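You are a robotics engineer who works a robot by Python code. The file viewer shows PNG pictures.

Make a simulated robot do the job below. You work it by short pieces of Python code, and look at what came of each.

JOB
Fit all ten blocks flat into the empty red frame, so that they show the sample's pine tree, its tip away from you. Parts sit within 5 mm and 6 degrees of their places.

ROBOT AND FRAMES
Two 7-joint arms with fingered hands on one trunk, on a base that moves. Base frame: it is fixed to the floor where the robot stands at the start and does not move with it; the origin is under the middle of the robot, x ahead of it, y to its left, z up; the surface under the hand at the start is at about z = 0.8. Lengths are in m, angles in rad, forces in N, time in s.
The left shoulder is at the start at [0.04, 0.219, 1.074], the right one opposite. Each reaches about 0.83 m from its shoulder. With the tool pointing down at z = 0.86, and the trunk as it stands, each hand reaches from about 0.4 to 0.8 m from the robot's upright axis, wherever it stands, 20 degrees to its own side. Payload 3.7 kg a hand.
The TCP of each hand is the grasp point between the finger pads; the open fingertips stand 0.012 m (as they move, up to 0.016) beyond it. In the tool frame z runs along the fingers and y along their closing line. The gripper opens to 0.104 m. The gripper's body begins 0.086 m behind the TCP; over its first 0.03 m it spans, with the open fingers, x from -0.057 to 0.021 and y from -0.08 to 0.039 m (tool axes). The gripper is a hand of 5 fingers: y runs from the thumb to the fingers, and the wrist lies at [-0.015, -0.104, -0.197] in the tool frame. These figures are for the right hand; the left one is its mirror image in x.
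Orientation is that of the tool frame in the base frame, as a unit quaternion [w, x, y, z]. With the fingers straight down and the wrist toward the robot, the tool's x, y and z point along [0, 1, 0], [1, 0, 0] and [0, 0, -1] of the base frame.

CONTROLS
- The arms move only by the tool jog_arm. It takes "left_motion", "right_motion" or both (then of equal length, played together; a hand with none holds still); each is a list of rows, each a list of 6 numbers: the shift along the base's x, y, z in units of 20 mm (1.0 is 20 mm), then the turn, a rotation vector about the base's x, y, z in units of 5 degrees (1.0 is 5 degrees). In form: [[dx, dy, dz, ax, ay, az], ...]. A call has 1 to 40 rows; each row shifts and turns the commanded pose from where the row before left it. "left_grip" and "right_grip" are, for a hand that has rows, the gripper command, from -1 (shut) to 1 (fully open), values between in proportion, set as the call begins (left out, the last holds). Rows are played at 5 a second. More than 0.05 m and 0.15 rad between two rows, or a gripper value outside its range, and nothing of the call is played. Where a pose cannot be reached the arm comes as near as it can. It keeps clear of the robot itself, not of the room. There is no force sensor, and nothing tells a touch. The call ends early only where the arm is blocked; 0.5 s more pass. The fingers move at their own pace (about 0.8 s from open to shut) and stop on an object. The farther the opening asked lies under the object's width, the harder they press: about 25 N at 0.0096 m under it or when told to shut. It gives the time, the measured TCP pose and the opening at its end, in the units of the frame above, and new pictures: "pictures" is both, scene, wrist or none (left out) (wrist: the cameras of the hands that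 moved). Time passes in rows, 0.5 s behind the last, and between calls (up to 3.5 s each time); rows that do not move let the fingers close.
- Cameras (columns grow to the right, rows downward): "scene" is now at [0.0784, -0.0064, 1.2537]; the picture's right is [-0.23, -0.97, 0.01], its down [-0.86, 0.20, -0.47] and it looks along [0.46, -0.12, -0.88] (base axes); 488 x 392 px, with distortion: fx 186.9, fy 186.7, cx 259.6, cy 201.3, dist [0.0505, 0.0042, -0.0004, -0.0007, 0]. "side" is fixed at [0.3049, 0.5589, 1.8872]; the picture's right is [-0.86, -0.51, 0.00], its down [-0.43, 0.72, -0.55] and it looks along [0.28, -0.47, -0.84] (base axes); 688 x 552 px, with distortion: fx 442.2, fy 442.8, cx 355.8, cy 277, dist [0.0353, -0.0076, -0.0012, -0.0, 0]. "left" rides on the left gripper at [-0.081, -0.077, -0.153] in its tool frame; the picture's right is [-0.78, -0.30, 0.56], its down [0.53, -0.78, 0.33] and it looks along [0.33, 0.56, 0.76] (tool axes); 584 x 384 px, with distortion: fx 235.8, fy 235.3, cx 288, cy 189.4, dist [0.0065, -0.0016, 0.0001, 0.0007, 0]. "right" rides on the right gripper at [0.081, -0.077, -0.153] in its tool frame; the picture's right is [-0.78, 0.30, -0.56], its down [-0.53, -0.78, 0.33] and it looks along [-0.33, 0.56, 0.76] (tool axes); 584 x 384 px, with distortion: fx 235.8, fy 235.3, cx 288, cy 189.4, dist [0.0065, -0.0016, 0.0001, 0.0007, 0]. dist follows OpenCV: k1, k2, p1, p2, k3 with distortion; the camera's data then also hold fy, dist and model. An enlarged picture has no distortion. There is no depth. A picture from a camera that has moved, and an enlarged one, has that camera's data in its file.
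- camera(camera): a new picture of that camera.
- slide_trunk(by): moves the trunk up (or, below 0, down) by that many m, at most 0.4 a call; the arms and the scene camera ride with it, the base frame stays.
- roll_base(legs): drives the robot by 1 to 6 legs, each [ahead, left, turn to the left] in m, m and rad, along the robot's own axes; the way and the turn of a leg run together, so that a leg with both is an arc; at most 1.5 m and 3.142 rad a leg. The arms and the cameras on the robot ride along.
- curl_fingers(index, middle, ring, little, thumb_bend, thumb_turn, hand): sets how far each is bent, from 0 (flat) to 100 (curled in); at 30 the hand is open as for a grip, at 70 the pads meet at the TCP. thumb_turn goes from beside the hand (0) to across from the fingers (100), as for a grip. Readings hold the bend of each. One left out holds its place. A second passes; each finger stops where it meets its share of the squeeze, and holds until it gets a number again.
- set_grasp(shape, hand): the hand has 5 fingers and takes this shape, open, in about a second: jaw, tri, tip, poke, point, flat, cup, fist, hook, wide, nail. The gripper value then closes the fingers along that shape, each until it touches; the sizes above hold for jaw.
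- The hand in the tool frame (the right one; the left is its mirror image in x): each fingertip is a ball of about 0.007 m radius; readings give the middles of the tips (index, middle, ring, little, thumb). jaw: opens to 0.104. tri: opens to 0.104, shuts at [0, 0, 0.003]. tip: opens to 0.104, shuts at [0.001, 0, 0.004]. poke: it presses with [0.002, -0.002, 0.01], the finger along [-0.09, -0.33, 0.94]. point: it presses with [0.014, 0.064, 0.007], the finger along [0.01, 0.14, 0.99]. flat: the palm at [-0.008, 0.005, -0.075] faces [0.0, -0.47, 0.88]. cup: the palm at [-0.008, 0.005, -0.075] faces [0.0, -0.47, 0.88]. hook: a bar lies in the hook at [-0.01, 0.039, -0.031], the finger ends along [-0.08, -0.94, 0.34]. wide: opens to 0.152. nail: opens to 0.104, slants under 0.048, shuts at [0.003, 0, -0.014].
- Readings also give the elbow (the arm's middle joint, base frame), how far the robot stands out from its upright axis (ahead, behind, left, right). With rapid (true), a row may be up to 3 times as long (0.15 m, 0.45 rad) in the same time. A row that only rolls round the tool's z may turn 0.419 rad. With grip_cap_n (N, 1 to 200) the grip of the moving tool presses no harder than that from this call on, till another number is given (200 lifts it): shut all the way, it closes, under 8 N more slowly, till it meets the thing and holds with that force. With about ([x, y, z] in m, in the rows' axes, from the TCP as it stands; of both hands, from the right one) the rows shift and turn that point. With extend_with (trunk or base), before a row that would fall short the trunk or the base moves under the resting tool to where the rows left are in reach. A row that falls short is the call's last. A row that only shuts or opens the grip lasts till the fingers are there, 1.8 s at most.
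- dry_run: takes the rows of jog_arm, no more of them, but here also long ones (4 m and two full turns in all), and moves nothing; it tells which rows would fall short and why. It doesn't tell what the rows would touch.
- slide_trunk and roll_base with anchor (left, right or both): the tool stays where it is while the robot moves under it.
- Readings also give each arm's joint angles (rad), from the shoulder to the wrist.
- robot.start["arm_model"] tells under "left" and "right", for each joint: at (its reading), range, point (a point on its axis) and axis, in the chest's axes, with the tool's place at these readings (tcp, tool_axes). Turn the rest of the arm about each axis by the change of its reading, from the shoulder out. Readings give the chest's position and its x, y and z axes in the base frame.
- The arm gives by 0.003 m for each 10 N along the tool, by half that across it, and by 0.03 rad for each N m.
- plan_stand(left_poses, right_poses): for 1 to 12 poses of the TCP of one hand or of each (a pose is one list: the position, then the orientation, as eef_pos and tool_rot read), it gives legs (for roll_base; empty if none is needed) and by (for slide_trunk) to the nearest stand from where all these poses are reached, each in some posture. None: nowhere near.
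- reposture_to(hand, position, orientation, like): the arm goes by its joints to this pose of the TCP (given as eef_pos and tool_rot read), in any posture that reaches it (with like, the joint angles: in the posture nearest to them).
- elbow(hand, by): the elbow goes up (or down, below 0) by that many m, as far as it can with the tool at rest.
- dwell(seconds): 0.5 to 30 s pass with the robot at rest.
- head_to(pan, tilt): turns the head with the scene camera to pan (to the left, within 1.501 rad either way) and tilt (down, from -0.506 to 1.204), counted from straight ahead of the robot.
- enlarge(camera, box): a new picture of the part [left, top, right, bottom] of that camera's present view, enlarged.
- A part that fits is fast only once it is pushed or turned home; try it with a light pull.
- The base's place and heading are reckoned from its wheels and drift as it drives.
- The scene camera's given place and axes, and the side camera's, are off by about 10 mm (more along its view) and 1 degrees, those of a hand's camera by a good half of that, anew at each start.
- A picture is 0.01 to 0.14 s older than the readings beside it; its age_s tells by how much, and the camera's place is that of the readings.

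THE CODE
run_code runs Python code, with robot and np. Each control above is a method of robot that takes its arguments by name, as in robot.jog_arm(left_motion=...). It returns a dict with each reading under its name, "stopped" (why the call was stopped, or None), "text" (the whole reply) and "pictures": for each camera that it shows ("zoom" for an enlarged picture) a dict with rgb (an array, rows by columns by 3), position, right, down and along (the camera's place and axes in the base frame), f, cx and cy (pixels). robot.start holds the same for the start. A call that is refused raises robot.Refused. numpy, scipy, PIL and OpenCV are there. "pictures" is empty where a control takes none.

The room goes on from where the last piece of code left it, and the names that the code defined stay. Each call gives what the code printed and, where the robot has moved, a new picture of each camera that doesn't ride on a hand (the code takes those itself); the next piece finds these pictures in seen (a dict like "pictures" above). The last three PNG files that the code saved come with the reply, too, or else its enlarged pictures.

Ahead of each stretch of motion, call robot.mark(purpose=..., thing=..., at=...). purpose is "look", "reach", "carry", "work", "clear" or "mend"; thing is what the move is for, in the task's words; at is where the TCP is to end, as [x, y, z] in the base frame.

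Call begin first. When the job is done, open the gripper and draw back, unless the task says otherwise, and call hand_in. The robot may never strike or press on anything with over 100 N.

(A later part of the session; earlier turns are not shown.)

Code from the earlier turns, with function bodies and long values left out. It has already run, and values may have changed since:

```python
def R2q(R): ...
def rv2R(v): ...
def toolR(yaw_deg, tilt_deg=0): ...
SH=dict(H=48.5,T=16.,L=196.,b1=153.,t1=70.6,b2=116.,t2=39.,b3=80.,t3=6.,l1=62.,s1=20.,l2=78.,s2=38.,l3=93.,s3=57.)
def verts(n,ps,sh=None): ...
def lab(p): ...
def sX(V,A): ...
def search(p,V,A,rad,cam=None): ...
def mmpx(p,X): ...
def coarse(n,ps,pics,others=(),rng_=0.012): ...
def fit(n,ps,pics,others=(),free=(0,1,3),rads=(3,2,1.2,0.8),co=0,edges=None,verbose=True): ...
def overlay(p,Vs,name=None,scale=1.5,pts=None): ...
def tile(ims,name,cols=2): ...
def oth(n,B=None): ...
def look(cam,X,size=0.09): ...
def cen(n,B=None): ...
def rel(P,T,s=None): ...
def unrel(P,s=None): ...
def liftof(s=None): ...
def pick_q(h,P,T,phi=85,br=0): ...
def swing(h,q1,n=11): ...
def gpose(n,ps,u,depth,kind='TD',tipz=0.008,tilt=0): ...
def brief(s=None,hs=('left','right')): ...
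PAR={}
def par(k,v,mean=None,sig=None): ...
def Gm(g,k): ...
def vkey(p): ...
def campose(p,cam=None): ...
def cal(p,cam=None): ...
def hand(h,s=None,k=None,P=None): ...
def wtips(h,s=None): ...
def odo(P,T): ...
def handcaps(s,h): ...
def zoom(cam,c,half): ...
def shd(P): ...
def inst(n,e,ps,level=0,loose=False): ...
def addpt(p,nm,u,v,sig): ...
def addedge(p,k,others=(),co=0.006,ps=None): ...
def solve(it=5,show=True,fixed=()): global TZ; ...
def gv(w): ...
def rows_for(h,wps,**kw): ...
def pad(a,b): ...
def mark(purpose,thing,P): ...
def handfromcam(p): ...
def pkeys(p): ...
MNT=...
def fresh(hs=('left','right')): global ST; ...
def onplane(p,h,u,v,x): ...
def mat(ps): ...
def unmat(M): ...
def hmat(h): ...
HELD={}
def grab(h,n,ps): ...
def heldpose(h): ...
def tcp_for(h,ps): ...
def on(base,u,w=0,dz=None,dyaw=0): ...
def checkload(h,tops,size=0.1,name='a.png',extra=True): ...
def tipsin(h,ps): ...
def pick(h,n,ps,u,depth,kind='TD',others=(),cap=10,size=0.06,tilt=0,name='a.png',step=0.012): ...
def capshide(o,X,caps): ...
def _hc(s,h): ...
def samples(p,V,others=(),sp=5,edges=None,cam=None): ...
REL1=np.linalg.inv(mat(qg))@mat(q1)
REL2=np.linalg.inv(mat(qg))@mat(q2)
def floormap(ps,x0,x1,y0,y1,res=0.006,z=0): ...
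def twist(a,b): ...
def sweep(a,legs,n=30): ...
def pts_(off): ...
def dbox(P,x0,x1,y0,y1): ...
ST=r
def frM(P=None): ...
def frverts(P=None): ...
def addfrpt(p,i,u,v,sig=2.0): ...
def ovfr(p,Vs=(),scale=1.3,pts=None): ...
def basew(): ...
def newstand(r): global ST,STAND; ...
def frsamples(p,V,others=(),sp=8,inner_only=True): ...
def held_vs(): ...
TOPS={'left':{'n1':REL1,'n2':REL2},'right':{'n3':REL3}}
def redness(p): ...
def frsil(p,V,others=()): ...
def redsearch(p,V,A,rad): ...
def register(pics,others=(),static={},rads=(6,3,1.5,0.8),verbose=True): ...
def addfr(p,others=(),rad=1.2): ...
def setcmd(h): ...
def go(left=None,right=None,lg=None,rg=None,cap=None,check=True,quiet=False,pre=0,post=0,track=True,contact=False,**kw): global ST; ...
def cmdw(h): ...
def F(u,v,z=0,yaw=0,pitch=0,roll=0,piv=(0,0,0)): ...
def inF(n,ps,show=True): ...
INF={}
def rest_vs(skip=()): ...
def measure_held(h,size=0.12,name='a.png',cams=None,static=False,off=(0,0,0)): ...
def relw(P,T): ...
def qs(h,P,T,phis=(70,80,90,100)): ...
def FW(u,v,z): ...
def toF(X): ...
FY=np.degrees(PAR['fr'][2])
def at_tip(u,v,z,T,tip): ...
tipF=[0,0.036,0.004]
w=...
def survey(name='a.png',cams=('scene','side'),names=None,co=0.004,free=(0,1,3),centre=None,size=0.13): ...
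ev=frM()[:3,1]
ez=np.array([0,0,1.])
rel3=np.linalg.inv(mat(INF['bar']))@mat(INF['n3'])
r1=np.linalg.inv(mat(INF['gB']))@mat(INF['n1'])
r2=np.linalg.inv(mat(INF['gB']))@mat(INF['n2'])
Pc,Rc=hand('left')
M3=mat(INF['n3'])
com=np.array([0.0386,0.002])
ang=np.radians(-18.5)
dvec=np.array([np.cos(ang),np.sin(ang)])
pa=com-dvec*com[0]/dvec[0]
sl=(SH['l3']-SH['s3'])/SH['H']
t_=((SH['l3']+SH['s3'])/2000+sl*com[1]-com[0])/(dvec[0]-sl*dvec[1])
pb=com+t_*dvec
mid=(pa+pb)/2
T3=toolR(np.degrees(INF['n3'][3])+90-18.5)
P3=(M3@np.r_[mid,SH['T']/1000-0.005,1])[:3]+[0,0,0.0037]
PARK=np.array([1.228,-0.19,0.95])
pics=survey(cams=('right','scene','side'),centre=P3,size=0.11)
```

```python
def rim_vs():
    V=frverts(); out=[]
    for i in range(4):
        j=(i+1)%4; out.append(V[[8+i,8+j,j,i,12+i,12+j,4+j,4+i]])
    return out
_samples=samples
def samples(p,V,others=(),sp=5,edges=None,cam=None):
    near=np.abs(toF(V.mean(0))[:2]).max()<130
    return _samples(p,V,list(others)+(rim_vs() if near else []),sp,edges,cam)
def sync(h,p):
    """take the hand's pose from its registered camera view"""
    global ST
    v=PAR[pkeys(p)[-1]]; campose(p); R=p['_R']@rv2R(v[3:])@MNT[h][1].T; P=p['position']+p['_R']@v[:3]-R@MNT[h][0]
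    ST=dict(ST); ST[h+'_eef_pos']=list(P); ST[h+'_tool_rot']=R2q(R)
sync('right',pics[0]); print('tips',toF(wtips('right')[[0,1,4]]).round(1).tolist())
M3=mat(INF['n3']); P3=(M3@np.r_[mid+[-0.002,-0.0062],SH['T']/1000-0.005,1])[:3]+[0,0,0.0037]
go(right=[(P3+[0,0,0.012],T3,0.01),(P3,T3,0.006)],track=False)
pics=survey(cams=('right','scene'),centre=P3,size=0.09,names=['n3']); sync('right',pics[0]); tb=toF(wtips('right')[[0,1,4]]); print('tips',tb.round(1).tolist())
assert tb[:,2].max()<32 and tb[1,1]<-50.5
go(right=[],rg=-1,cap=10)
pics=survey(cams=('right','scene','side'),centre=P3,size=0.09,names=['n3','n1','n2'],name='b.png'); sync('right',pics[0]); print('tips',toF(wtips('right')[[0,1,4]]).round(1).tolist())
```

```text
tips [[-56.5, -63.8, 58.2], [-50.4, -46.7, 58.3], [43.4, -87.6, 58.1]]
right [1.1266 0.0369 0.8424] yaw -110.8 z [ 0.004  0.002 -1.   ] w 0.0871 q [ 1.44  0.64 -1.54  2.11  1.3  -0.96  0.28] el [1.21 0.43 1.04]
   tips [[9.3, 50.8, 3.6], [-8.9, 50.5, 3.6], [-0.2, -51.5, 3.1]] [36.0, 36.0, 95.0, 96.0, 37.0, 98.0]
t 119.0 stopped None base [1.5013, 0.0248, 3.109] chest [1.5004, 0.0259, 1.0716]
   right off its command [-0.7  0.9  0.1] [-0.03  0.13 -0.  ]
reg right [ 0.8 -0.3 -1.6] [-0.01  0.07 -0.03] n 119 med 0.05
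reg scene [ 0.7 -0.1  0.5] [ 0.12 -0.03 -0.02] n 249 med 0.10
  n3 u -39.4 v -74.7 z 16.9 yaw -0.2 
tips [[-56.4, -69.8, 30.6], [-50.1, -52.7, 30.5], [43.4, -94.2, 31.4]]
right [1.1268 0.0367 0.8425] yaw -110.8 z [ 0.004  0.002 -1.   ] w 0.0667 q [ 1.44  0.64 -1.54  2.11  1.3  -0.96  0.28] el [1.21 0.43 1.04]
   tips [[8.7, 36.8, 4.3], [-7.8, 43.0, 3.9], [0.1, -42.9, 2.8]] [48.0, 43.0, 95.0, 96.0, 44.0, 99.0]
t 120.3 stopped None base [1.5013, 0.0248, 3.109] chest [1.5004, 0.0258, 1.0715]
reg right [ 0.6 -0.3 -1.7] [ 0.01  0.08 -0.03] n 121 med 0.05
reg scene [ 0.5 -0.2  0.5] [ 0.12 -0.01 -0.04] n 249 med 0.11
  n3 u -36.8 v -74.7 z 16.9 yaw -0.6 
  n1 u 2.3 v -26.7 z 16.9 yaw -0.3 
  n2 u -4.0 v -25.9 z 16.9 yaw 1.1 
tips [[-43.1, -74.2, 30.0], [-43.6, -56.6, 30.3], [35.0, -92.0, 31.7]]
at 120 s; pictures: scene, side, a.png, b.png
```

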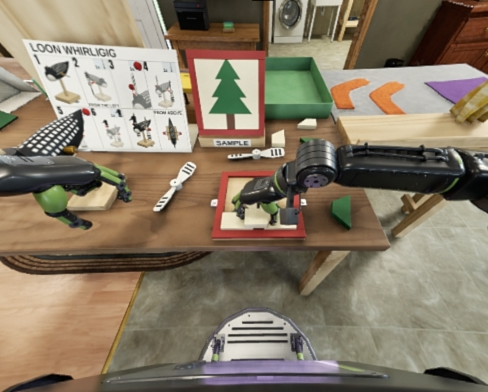

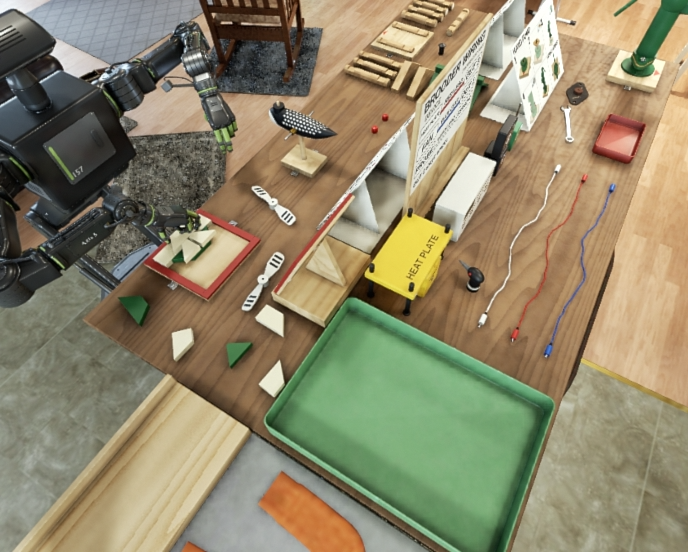

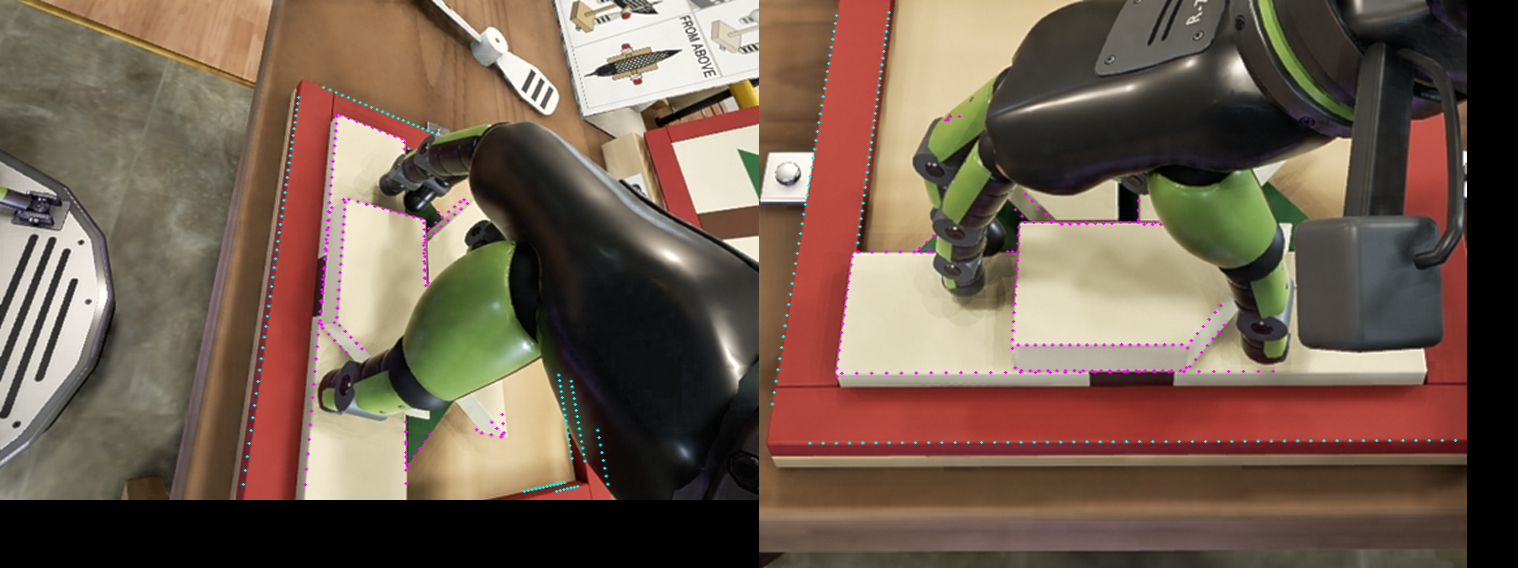

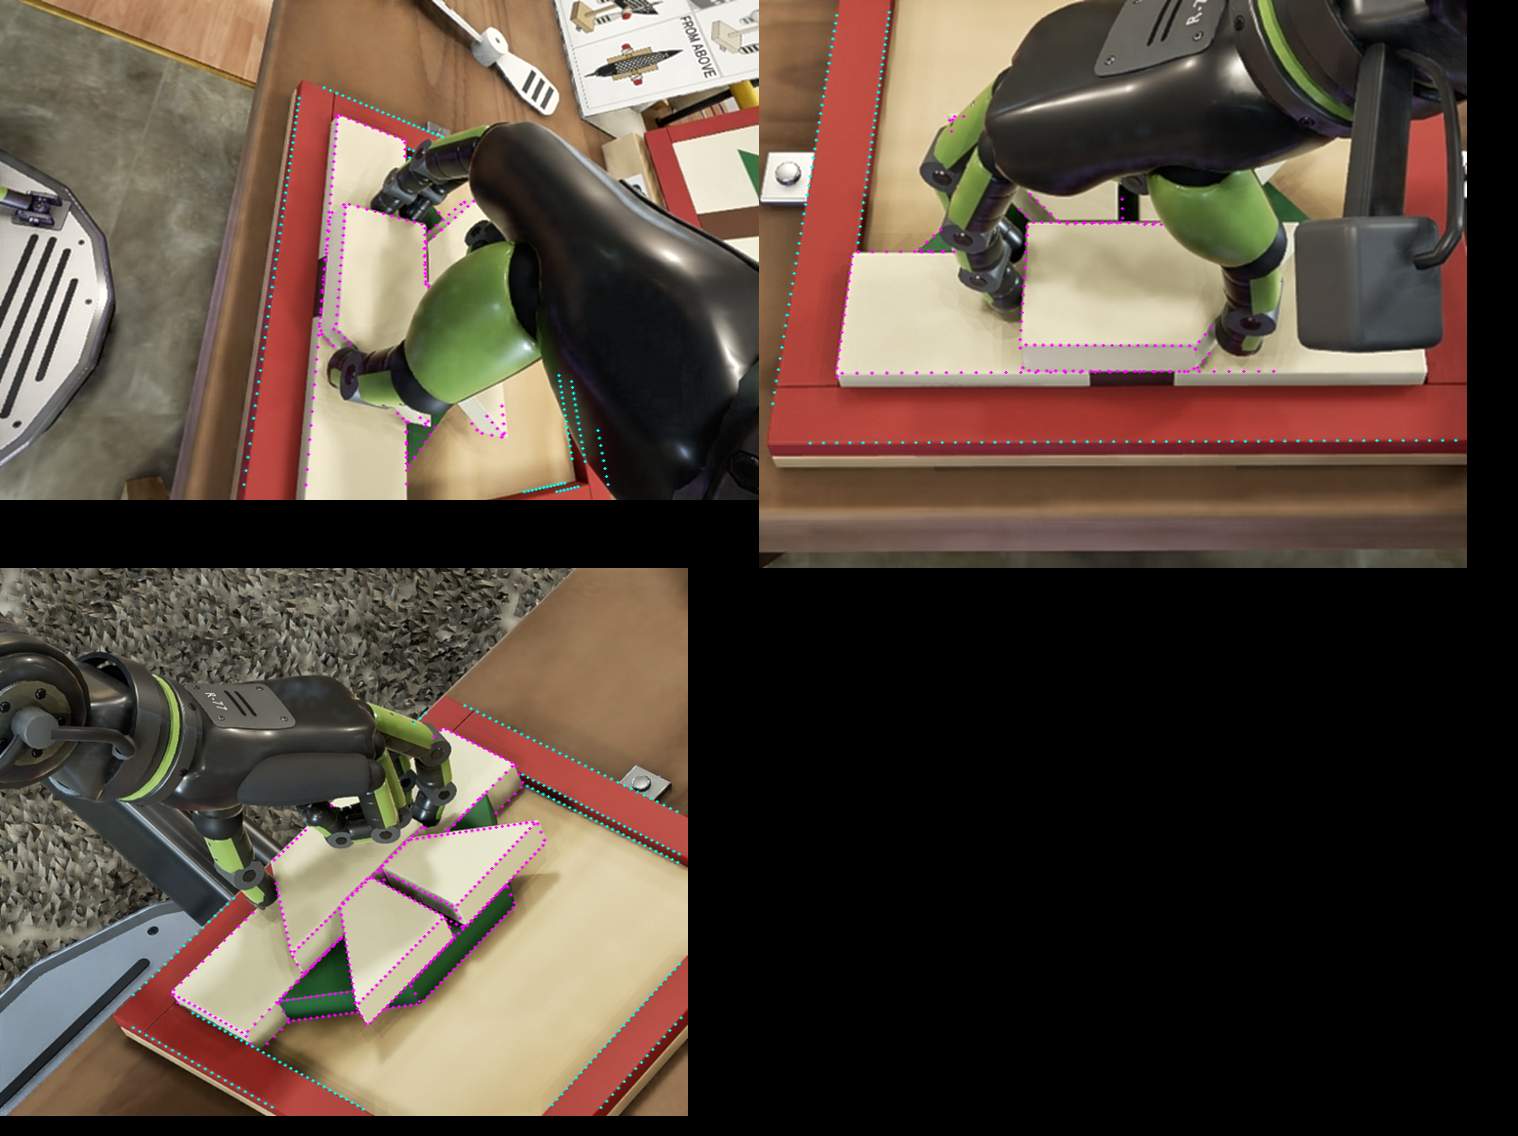

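```python
def measure_held(h,size=0.1,name='a.png',cams=None,off=(0,0,0),co=0.003):
    n=HELD[h][0]; pics=[]; c_=verts(n,heldpose(h)).mean(0)+off
    for cam in cams or (h,'scene','side'):
        p=look(cam,c_,size if cam==h else 0.11)
        if cam!='side': register([p,look(cam,frM()[:3,3],0.14)],held_vs()+rest_vs())
        if cam==h: sync(h,p)
        pics.append(p)
    ps=heldpose(h); q=ps
    for it in range(2): q=fit(n,q,pics,rest_vs(),co=co if it==0 else 0,free=range(6),verbose=it==1,rads=(2,1.2,0.8) if it==0 else (1.2,0.8,0.6))
    print('  vs expected',((q-ps)[:3]*1000).round(1),np.degrees((q-ps)[3:]).round(1)); inF(n,q); grab(h,n,q); print('  tips in block',(tipsin(h,q)*1000).round(1).tolist(),'in frame',toF(wtips(h)[[0,1,4]]).round(1).tolist())
    Vs=held_vs()+rest_vs(); tile([ovfr(p,Vs,scale={'side':0.9,'scene':1.3}.get(p['cam'],1.2)) for p in pics],name); return q,pics
grab('right','n3',INF.pop('n3')); Pc,Rc=hand('right')
Pt,Tt=tcp_for('right',F(-95,71,14)); mark('carry','large cream block',Pt)
go(right=[(Pc-0.001*ev+0.007*ez,Rc),(Pc-0.001*ev+0.026*ez,Rc,0.01)],track=False)
q,pics=measure_held('right')
```

```text
right [1.1285 0.0362 0.8693] yaw -110.9 z [ 0.004  0.002 -1.   ] w 0.0632 q [ 1.49  0.64 -1.5   2.12  1.36 -1.    0.29] el [1.21 0.43 1.05]
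   tips [[9.2, 35.4, 4.3], [-7.4, 40.9, 3.2], [0.0, -40.8, 2.5]] [48.0, 44.0, 100.0, 100.0, 45.0, 99.0]
t 121.3 stopped None base [1.5013, 0.0248, 3.109] chest [1.5005, 0.0258, 1.0716]
   right off its command [ 0.6 -0.5 -0.2] [-0.04  0.04 -0.11]
reg right [ 0.2  0.2 -0. ] [-0.05  0.05 -0.15] n 166 med 0.06
reg scene [ 0.4 -0.2  0.7] [ 0.13 -0.02 -0.03] n 274 med 0.10
n3 [1.181  0.0682 0.8531] [180.   -0.2   0.2]  right n68/72 med0.46 scene n72/80 med0.23 side n104/107 med0.24
  vs expected [ 0.2 -0.4  1.6] [ 0.7 -0.1  0.3]
  n3 in frame: uvz [-37.6 -75.9  43.5] yaw 0.0 pitch,roll [-0.2  0.2] bottom corners [[-37.6, -100.5, 43.6], [19.9, -100.5, 43.4], [57.0, -51.3, 43.1], [-37.6, -51.3, 43.5]]
  tips in block [[-4.9, -0.3, 11.4], [-4.6, 17.2, 12.5], [70.2, -16.5, 13.8]] in frame [[-42.4, -76.2, 55.0], [-42.2, -58.7, 56.0], [32.6, -92.4, 57.1]]
at 121 s; pictures: scene, side, a.png
```

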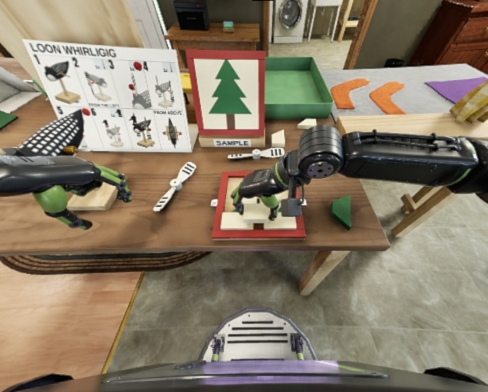

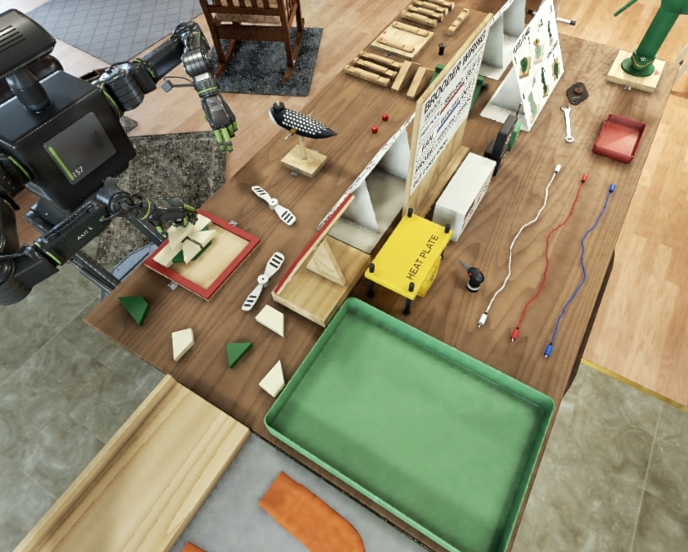

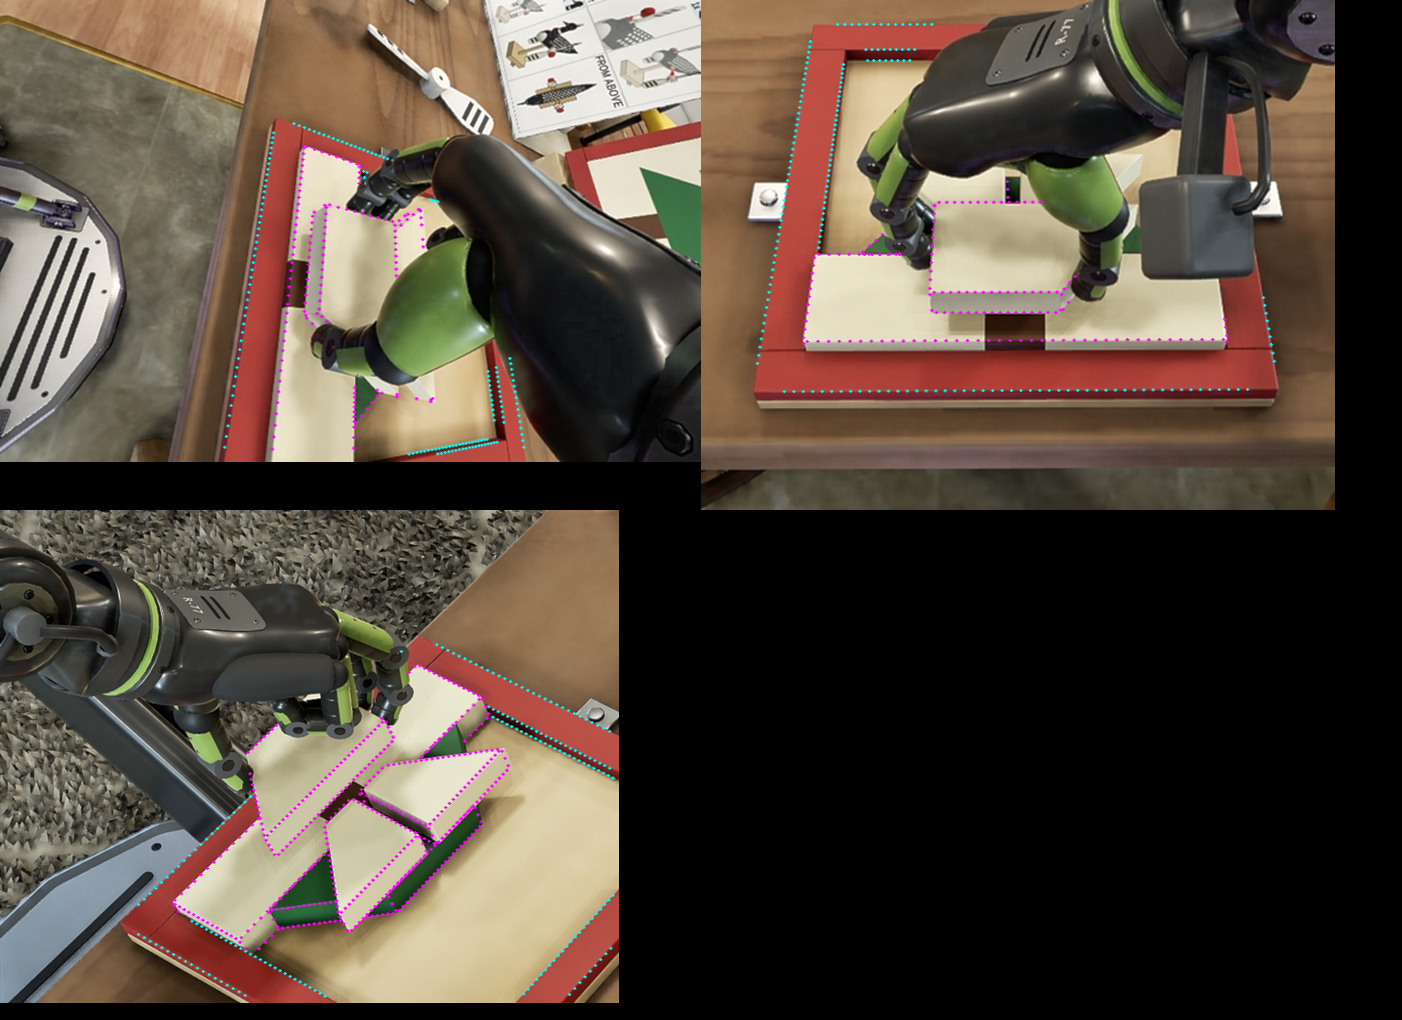

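```python
Pc,Rc=hand('right')
go(right=[(*tcp_for('right',F(-50,-45,50)),0.03),(*tcp_for('right',F(-88,52,46)),0.032),(*tcp_for('right',F(-95,69,28)),0.024),(*tcp_for('right',F(-95,70,16)),0.012)],track=False,post=1)
q,pics=measure_held('right')
```

```text
right [ 0.979  -0.0135  0.8421] yaw -110.8 z [-0.     0.005 -1.   ] w 0.0631 q [ 1.44  0.32 -1.49  1.41  1.55 -0.95 -0.18] el [1.16 0.33 1.04]
   tips [[9.2, 35.4, 4.3], [-8.3, 40.7, 3.1], [0.1, -40.1, 3.3]] [48.0, 44.0, 100.0, 100.0, 46.0, 99.0]
t 123.7 stopped None base [1.5013, 0.0248, 3.109] chest [1.5003, 0.0254, 1.0756]
   right off its command [-1.2  2.7 -0.5] [-0.06  0.16  0.12]
reg right [-0.4 -0.6  0.4] [-0.01 -0.03  0.07] n 216 med 0.06
reg scene [ 0.2 -0.5  0.5] [ 0.13  0.02 -0.05] n 378 med 0.10
n3 [1.0335 0.0127 0.8253] [-180.5   -0.3   -0.2]  right n72/72 med0.24 scene n96/97 med0.15 side n101/103 med0.19
  vs expected [-0.5 -0.1  0. ] [-0.6 -0.3 -0.4]
  n3 in frame: uvz [-93.1  71.6  15.7] yaw -0.6 pitch,roll [-0.3 -0.2] bottom corners [[-93.3, 47.0, 15.9], [-35.8, 46.5, 16.1], [1.8, 95.3, 15.9], [-92.9, 96.2, 15.6]]
  tips in block [[-4.7, -0.9, 11.4], [-4.2, 17.4, 12.7], [69.8, -16.1, 12.5]] in frame [[-97.9, 70.8, 27.1], [-97.2, 89.1, 28.3], [-23.5, 54.9, 28.5]]
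at 124 s; pictures: scene, side, a.png
```

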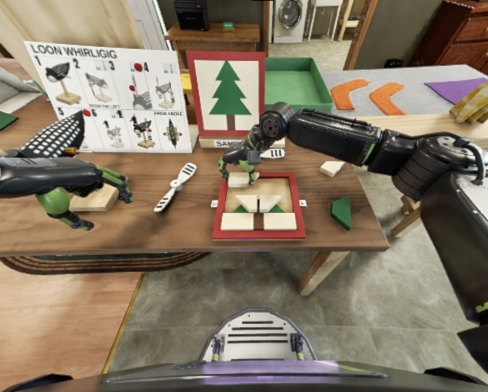

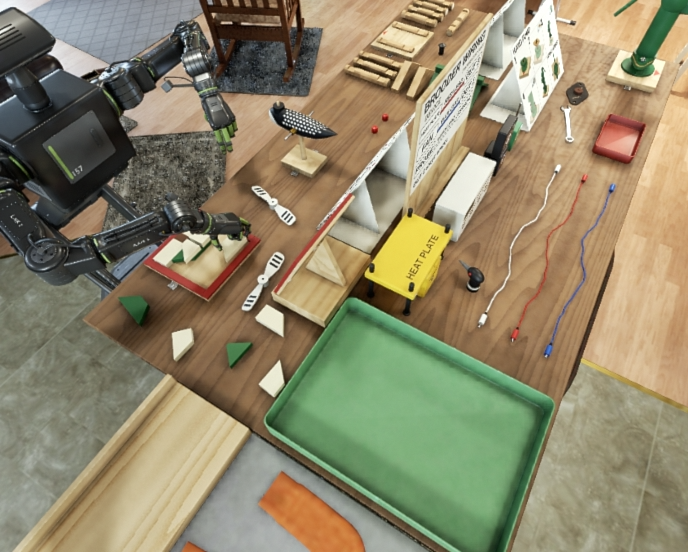

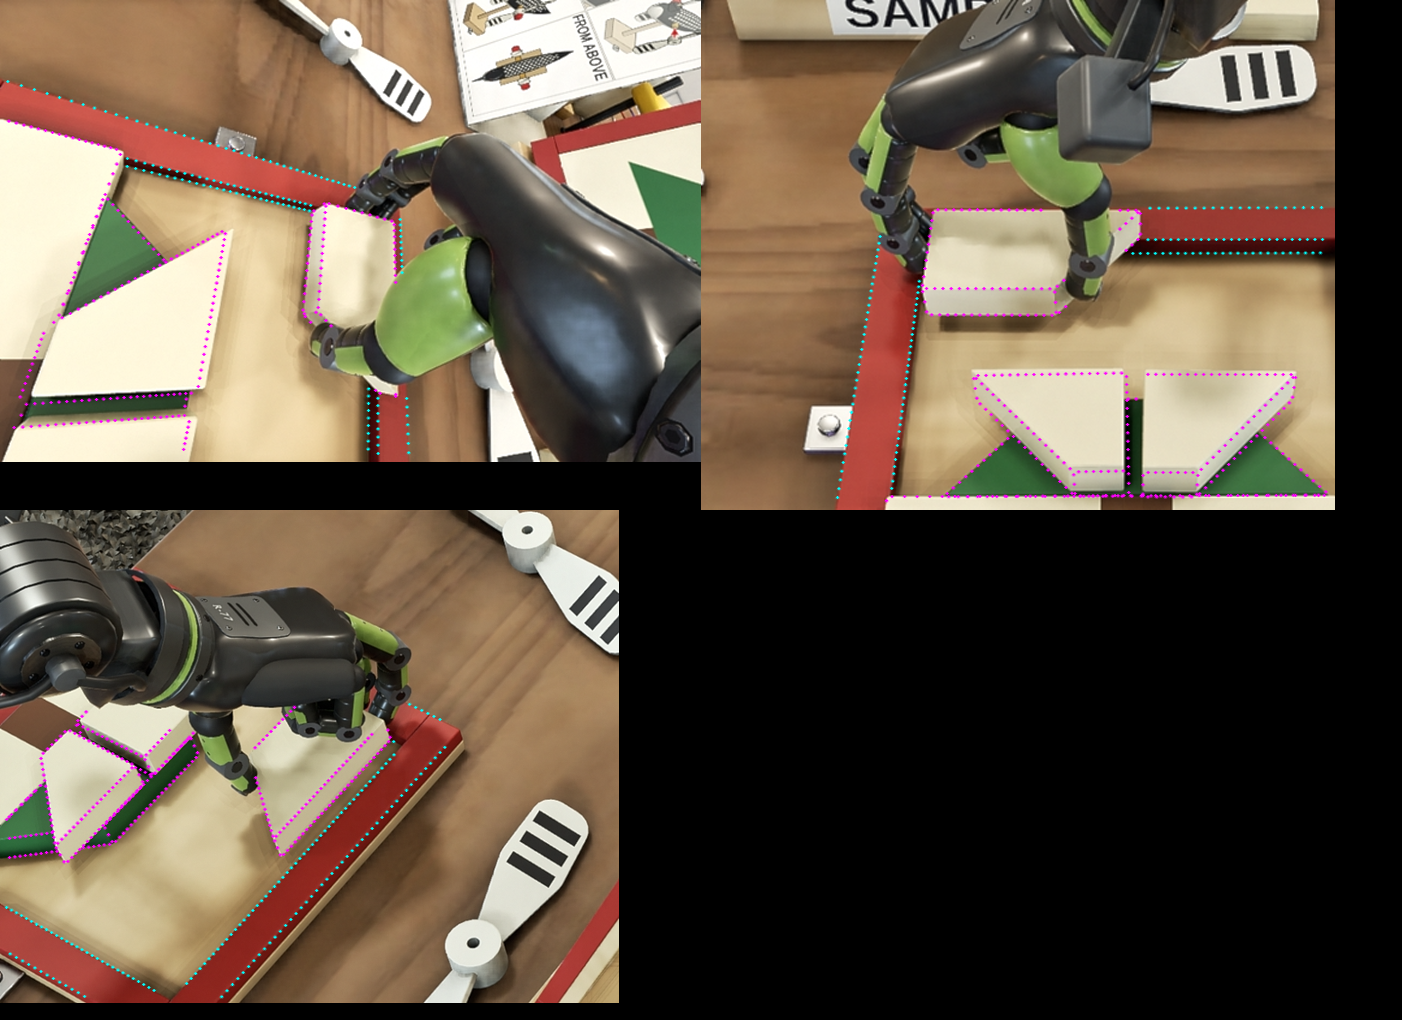

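```python
go(right=[(*tcp_for('right',F(-95.5,72,9,roll=1.5)),0.008),(*tcp_for('right',F(-96.5,72.5,5.8,roll=2.7)),0.004),(*tcp_for('right',F(-101.3,76.7,5.8,roll=2.7)),0.0035)],track=False,contact=True)
q,pics=measure_held('right')
```

```text
right [ 0.9766 -0.0207  0.8302] yaw -110.4 z [-0.003 -0.039 -0.999] w 0.0628 q [ 1.4   0.31 -1.48  1.38  1.55 -0.91 -0.23] el [1.17 0.33 1.03]
   tips [[9.2, 35.4, 4.3], [-8.3, 40.7, 3.1], [-0.5, -40.8, 2.2]] [48.0, 44.0, 100.0, 100.0, 46.0, 99.0]
t 124.7 stopped None base [1.5013, 0.0248, 3.109] chest [1.5004, 0.0257, 1.0756]
   right off its command [ 0.9  2.1 -0.3] [ 0.31 -0.14 -0.13]
reg right [ 1.1 -0.1  0.7] [-0.02  0.1  -0.01] n 201 med 0.05
reg scene [-0.5 -0.7  0.5] [ 0.11  0.09 -0.13] n 377 med 0.10
n3 [1.0295 0.0056 0.815 ] [180.   -0.    2.2]  right n66/67 med0.24 scene n92/92 med0.13 side n62/62 med0.10
  vs expected [ 0.   0.5 -0.5] [ 0.2  0.1 -0.1]
  n3 in frame: uvz [-100.2   75.6    5.5] yaw -0.0 pitch,roll [-0.   2.2] bottom corners [[-100.2, 51.0, 5.5], [-42.7, 50.9, 3.3], [-5.6, 100.1, 1.8], [-100.2, 100.1, 5.5]]
  tips in block [[-5.2, -0.8, 11.9], [-4.6, 17.4, 13.2], [70.1, -16.0, 13.9]] in frame [[-104.9, 74.7, 17.6], [-104.3, 93.0, 18.8], [-29.6, 59.5, 16.7]]
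at 125 s; pictures: scene, side, a.png
```

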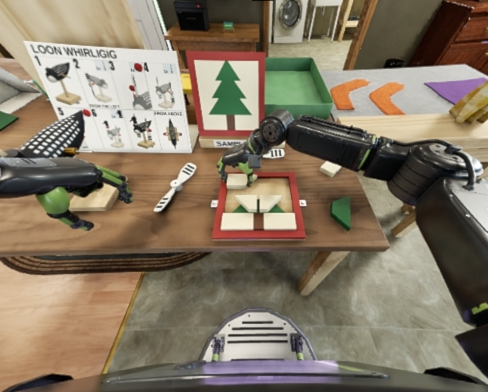

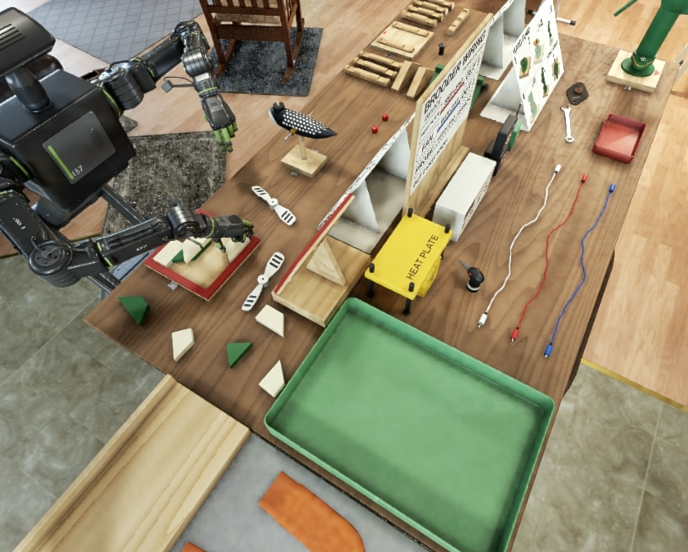

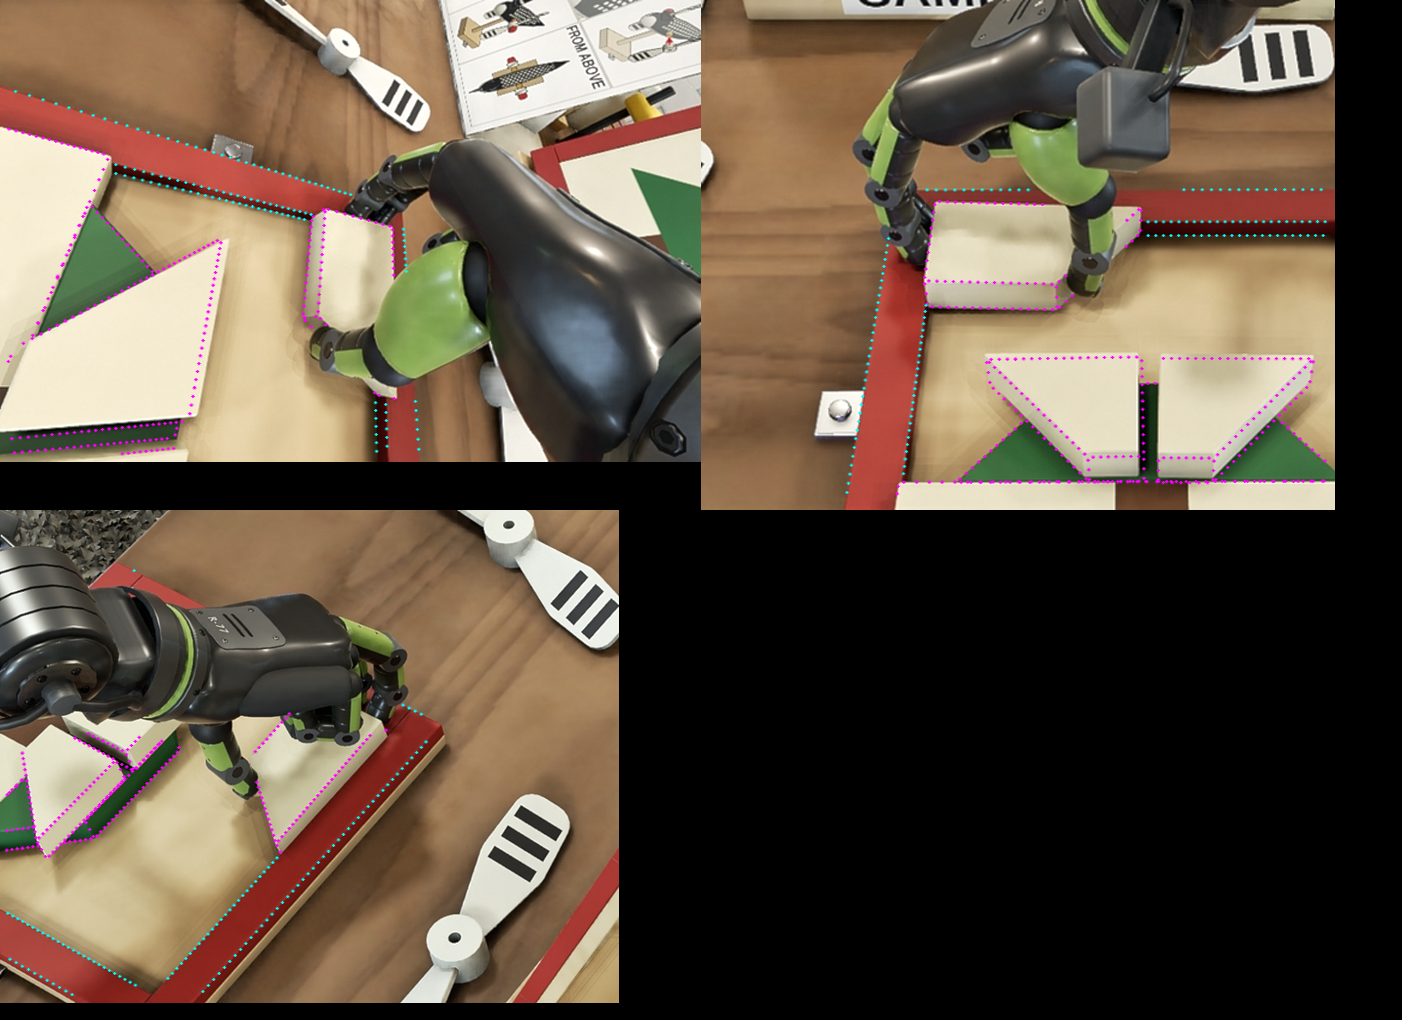

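```python
Pc,Rc=hand('right'); del HELD['right']; INF['n3']=F(-100,75.4)
P1,T1=gpose('n1',INF['n1'],0.014,0.0045,tipz=0.0037)
mark('clear','large cream block',Pc+0.04*ez)
go(right=[(Pc,Rc),(Pc,Rc),(Pc+0.012*ez,Rc),(Pc+0.038*ez-0.004*ev,Rc,0.03)],rg=gv(0.080),track=False,quiet=True,contact=True); setcmd('right')
mark('reach','small cream block',P1)
go(right=[(P1+0.034*ez+0.008*ev,toolR(FY+5),0.03),(P1+0.02*ez,T1,0.012)],rg=gv(0.060),post=1,ang=8.4)
pics=survey(cams=('right','scene','side'),centre=FW(0,0,20),size=0.12); sync('right',pics[0]); print('tips',toF(wtips('right')[[0,1,4]]).round(1).tolist())
```

```text
right [1.077  0.0599 0.8637] yaw 178.2 z [-0.009  0.    -1.   ] w 0.0588 q [ 1.53  0.42 -1.57  2.13  0.88 -1.66  1.68] el [1.18 0.37 1.06]
   tips [[9.1, 37.2, 3.2], [-8.4, 36.7, 4.6], [-0.1, -39.1, 3.2]] [47.0, 47.0, 95.0, 96.0, 47.0, 100.0]
t 129.4 stopped None base [1.5013, 0.0248, 3.109] chest [1.5006, 0.0252, 1.0737]
   right off its command [ 0.5 -0.   0.7] [0.02 0.51 0.32]
reg right [ 0.5  0.  -2.2] [-0.05  0.1   0.03] n 271 med 0.06
reg scene [ 0.2 -0.  -0. ] [ 0.04  0.01 -0.11] n 186 med 0.08
  bar u -0.3 v -76.9 z 0.0 yaw -0.2 
  gB u -0.6 v -26.3 z 0.0 yaw 0.0 
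  n1 u 2.8 v -24.7 z 16.9 yaw -1.1 
  n2 u -5.3 v -25.2 z 16.9 yaw 0.4 
  n3 u -100.2 v 75.4 z 0.0 yaw 0.0 
tips [[6.7, 8.9, 52.9], [24.2, 8.3, 51.5], [15.8, -67.5, 52.2]]
at 129 s; pictures: scene, side, a.png
```

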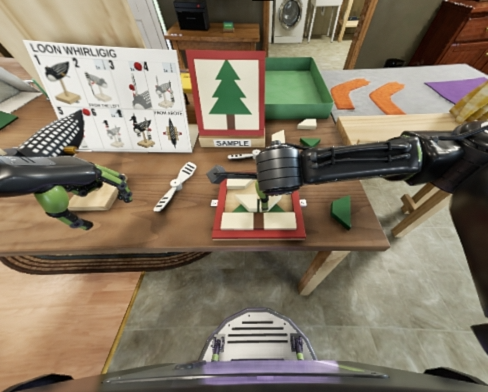

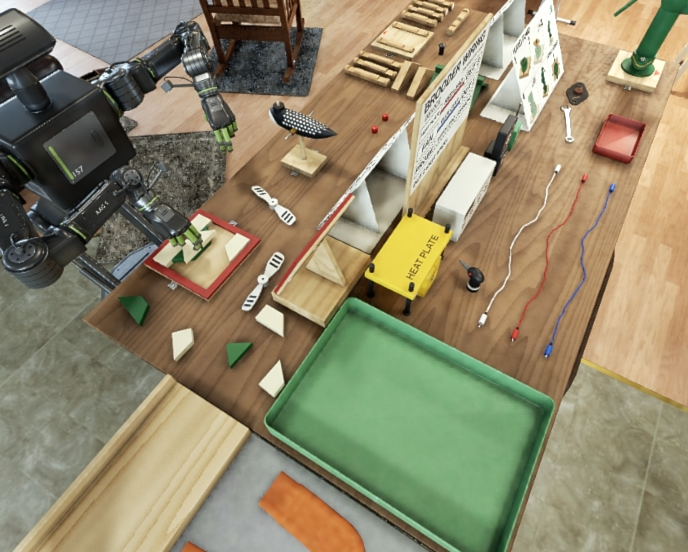

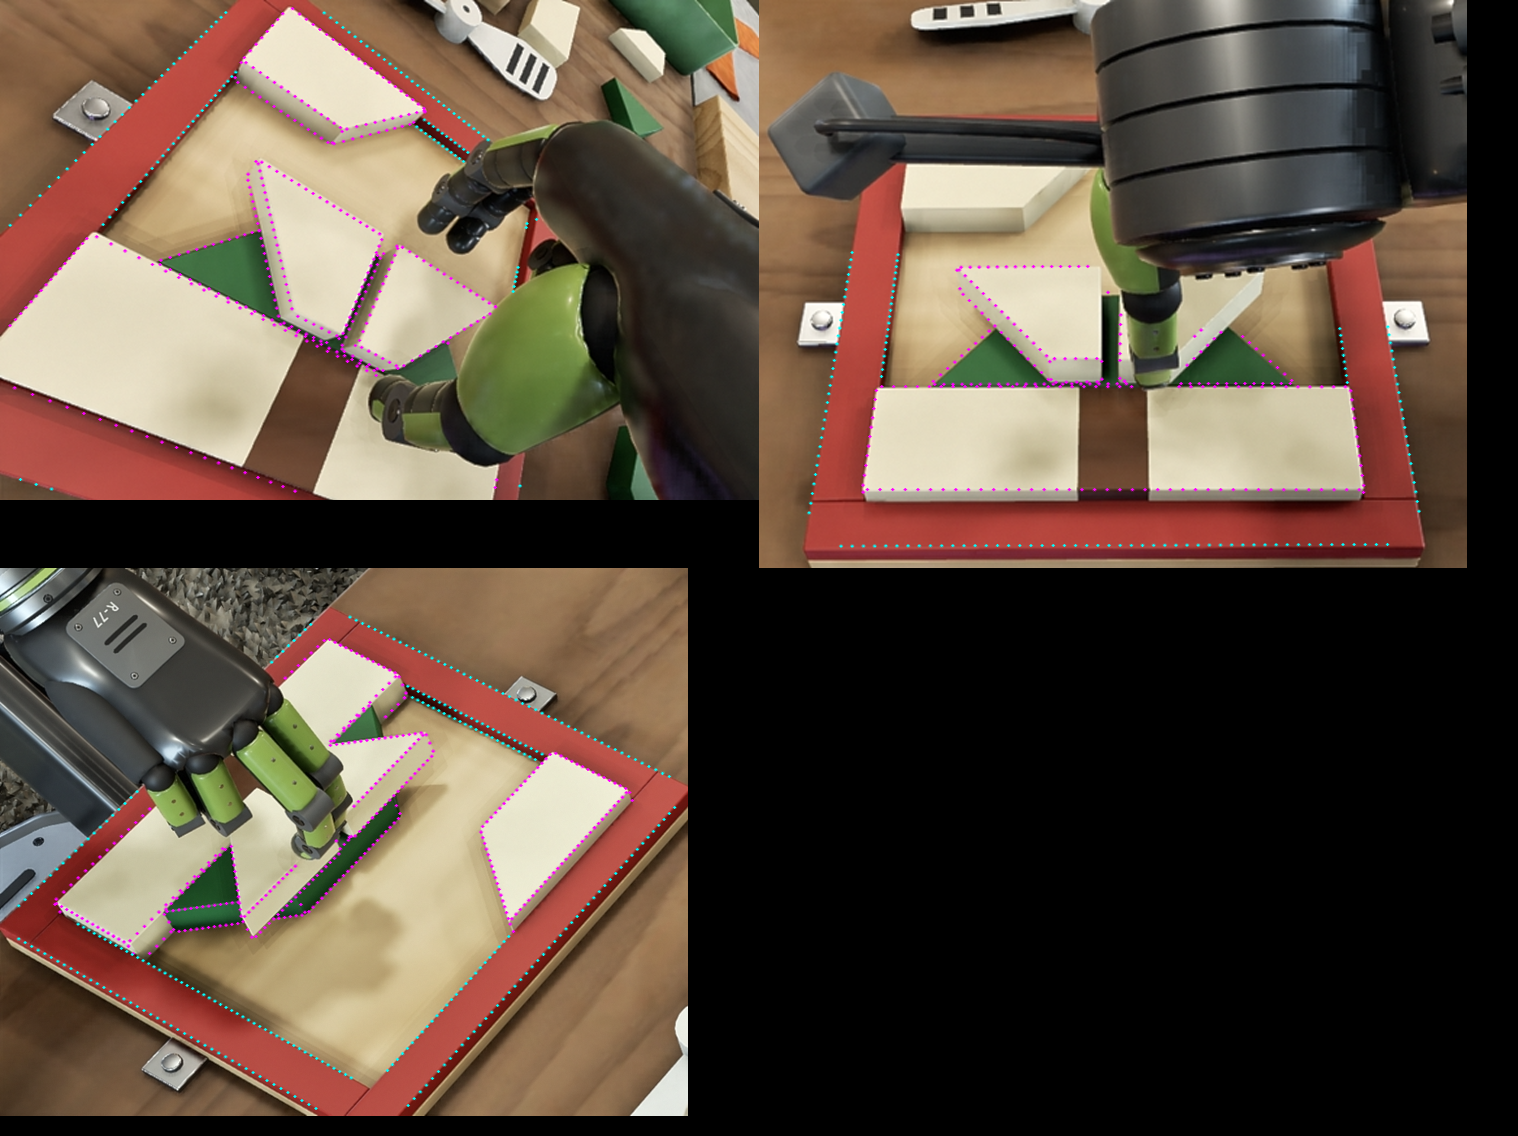

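```python
INF['bar']=F(-0.3,-75.6)
for n in ('n1','n2','gB','n3'):
    q=fit(n,INF[n],pics,rest_vs([n]),free=(0,1,2,3),rads=(1.5,1,0.7)); inF(n,q)
    if n in('n1','n2'): INF[n]=q
def pickF(n,ps,u,depth,kind='TD',cap=10,tilt=0,cams=('right','scene'),size=0.08,dy=0):
    h='right'; P,T=gpose(n,ps,u,depth,kind,tipz=0.0037,tilt=tilt); P=P+dy*T[:,1]; Pc,_=hand(h)
    go(right=[(P+[0,0,0.006],T,0.011),(P,T,0.006)],track=False)
    def meas(ps,co):
        pics=[]
        for cam in cams:
            p=look(cam,verts(n,ps).mean(0),size)
            if cam!='side': register([p,look(cam,frM()[:3,3],0.14)],rest_vs(),verbose=False)
            if cam==h: sync(h,p)
            pics.append(p)
        q=fit(n,ps,pics,rest_vs([n]),co=co,rads=(2,1.2,0.8)); print('  moved',((q-ps)[:2]*1000).round(1),'tips',(tipsin(h,q)*1000).round(1).tolist())
        tile([ovfr(p,[verts(n,q)]+rest_vs([n]),scale=1.2,pts=wtips(h)) for p in pics],'a.png'); return q,pics
    q,pics=meas(ps,0.003); tb=tipsin(h,q); V=verts(n,q); A=samples(pics[0],V,rest_vs([n])); t,nn,w=search(pics[0],V,A,3)
    assert (w>0.3).mean()>0.6 and np.linalg.norm((q-ps)[:2])<0.004, 'block not where expected'
    assert tb[:,2].max()<SH['T']/1000-0.002 and abs(tb[2,0]-u)<0.003, 'hand off'
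    go(right=[],rg=-1,cap=cap)
    q,pics=meas(q,0.004); INF.pop(n,None); grab(h,n,q); return q
q=pickF('n1',INF['n1'],0.014,0.0048)
```

```text
n1 [1.13   0.1082 0.8275] [-181.   -0.   -0.]  right n84/85 med0.09 scene n21/21 med0.24 side n56/59 med0.04
  n1 in frame: uvz [  2.4 -25.   18. ] yaw -1.0 pitch,roll [-0. -0.] bottom corners [[1.9, -49.6, 18.0], [23.3, -50.0, 18.0], [65.8, -1.6, 18.0], [2.8, -0.4, 18.0]]
n2 [1.1295 0.1003 0.8274] [-179.7   -0.    -0. ]  right n103/106 med0.07 scene n67/75 med1.05 side n70/71 med0.07
  n2 in frame: uvz [ -5.5 -24.5  17.9] yaw 0.3 pitch,roll [-0. -0.] bottom corners [[-26.8, -49.2, 17.9], [-5.4, -49.0, 17.9], [-5.6, 0.1, 17.8], [-68.6, -0.2, 17.8]]
gB [1.1316 0.1051 0.8089] [-180.3    0.     0. ]  right n41/43 med0.18 scene n59/59 med0.86 side n103/103 med0.17
  gB in frame: uvz [ -0.8 -26.6  -0.6] yaw -0.3 pitch,roll [0. 0.] bottom corners [[-77.9, -50.8, -0.6], [76.1, -51.6, -0.6], [35.3, -2.2, -0.6], [-36.5, -1.9, -0.6]]
n3 [1.0297 0.0056 0.8096] [-179.9    0.     0. ]  right n103/104 med0.14 side n96/96 med0.05
  n3 in frame: uvz [-1.001e+02  7.540e+01  1.000e-01] yaw 0.0 pitch,roll [0. 0.] bottom corners [[-100.1, 50.8, 0.1], [-42.5, 50.9, 0.1], [-5.5, 100.0, 0.1], [-100.2, 100.0, 0.1]]
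right [1.074  0.0611 0.8438] yaw 177.2 z [ 0.008  0.002 -1.   ] w 0.0588 q [ 1.49  0.42 -1.6   2.1   0.84 -1.64  1.69] el [1.17 0.37 1.05]
   tips [[9.1, 37.2, 3.2], [-8.4, 36.7, 4.6], [-0.1, -39.1, 3.2]] [47.0, 47.0, 95.0, 96.0, 47.0, 100.0]
t 130.3 stopped None base [1.5013, 0.0248, 3.109] chest [1.5006, 0.0254, 1.0736]
   right off its command [ 0.8 -0.1  1.4] [ 0.2  -0.09  0.23]
n1 [1.1298 0.1078 0.8275] [-181.2   -0.    -0. ]  right n99/103 med0.20 scene n8/10 med0.48
  moved [-0.2 -0.4] tips [[4.9, 36.9, 12.5], [22.4, 36.5, 11.1], [14.6, -39.3, 13.1]]
right [1.0739 0.0612 0.8442] yaw 177.2 z [ 0.008  0.001 -1.   ] w 0.0456 q [ 1.49  0.42 -1.6   2.1   0.84 -1.64  1.69] el [1.17 0.37 1.05]
   tips [[7.7, 29.1, 4.1], [-8.6, 28.4, 3.7], [-0.2, -30.7, 3.4]] [53.0, 53.0, 96.0, 97.0, 52.0, 100.0]
t 131.4 stopped None base [1.5013, 0.0248, 3.109] chest [1.5006, 0.0253, 1.0737]
n1 [1.1309 0.1075 0.8275] [-180.5   -0.    -0. ]  right n70/79 med0.13 scene n4/8 med0.98
  moved [ 1.  -0.3] tips [[7.1, 29.8, 12.1], [23.4, 29.0, 12.6], [14.6, -30.0, 13.3]]
at 131 s; pictures: scene, side, a.png
```

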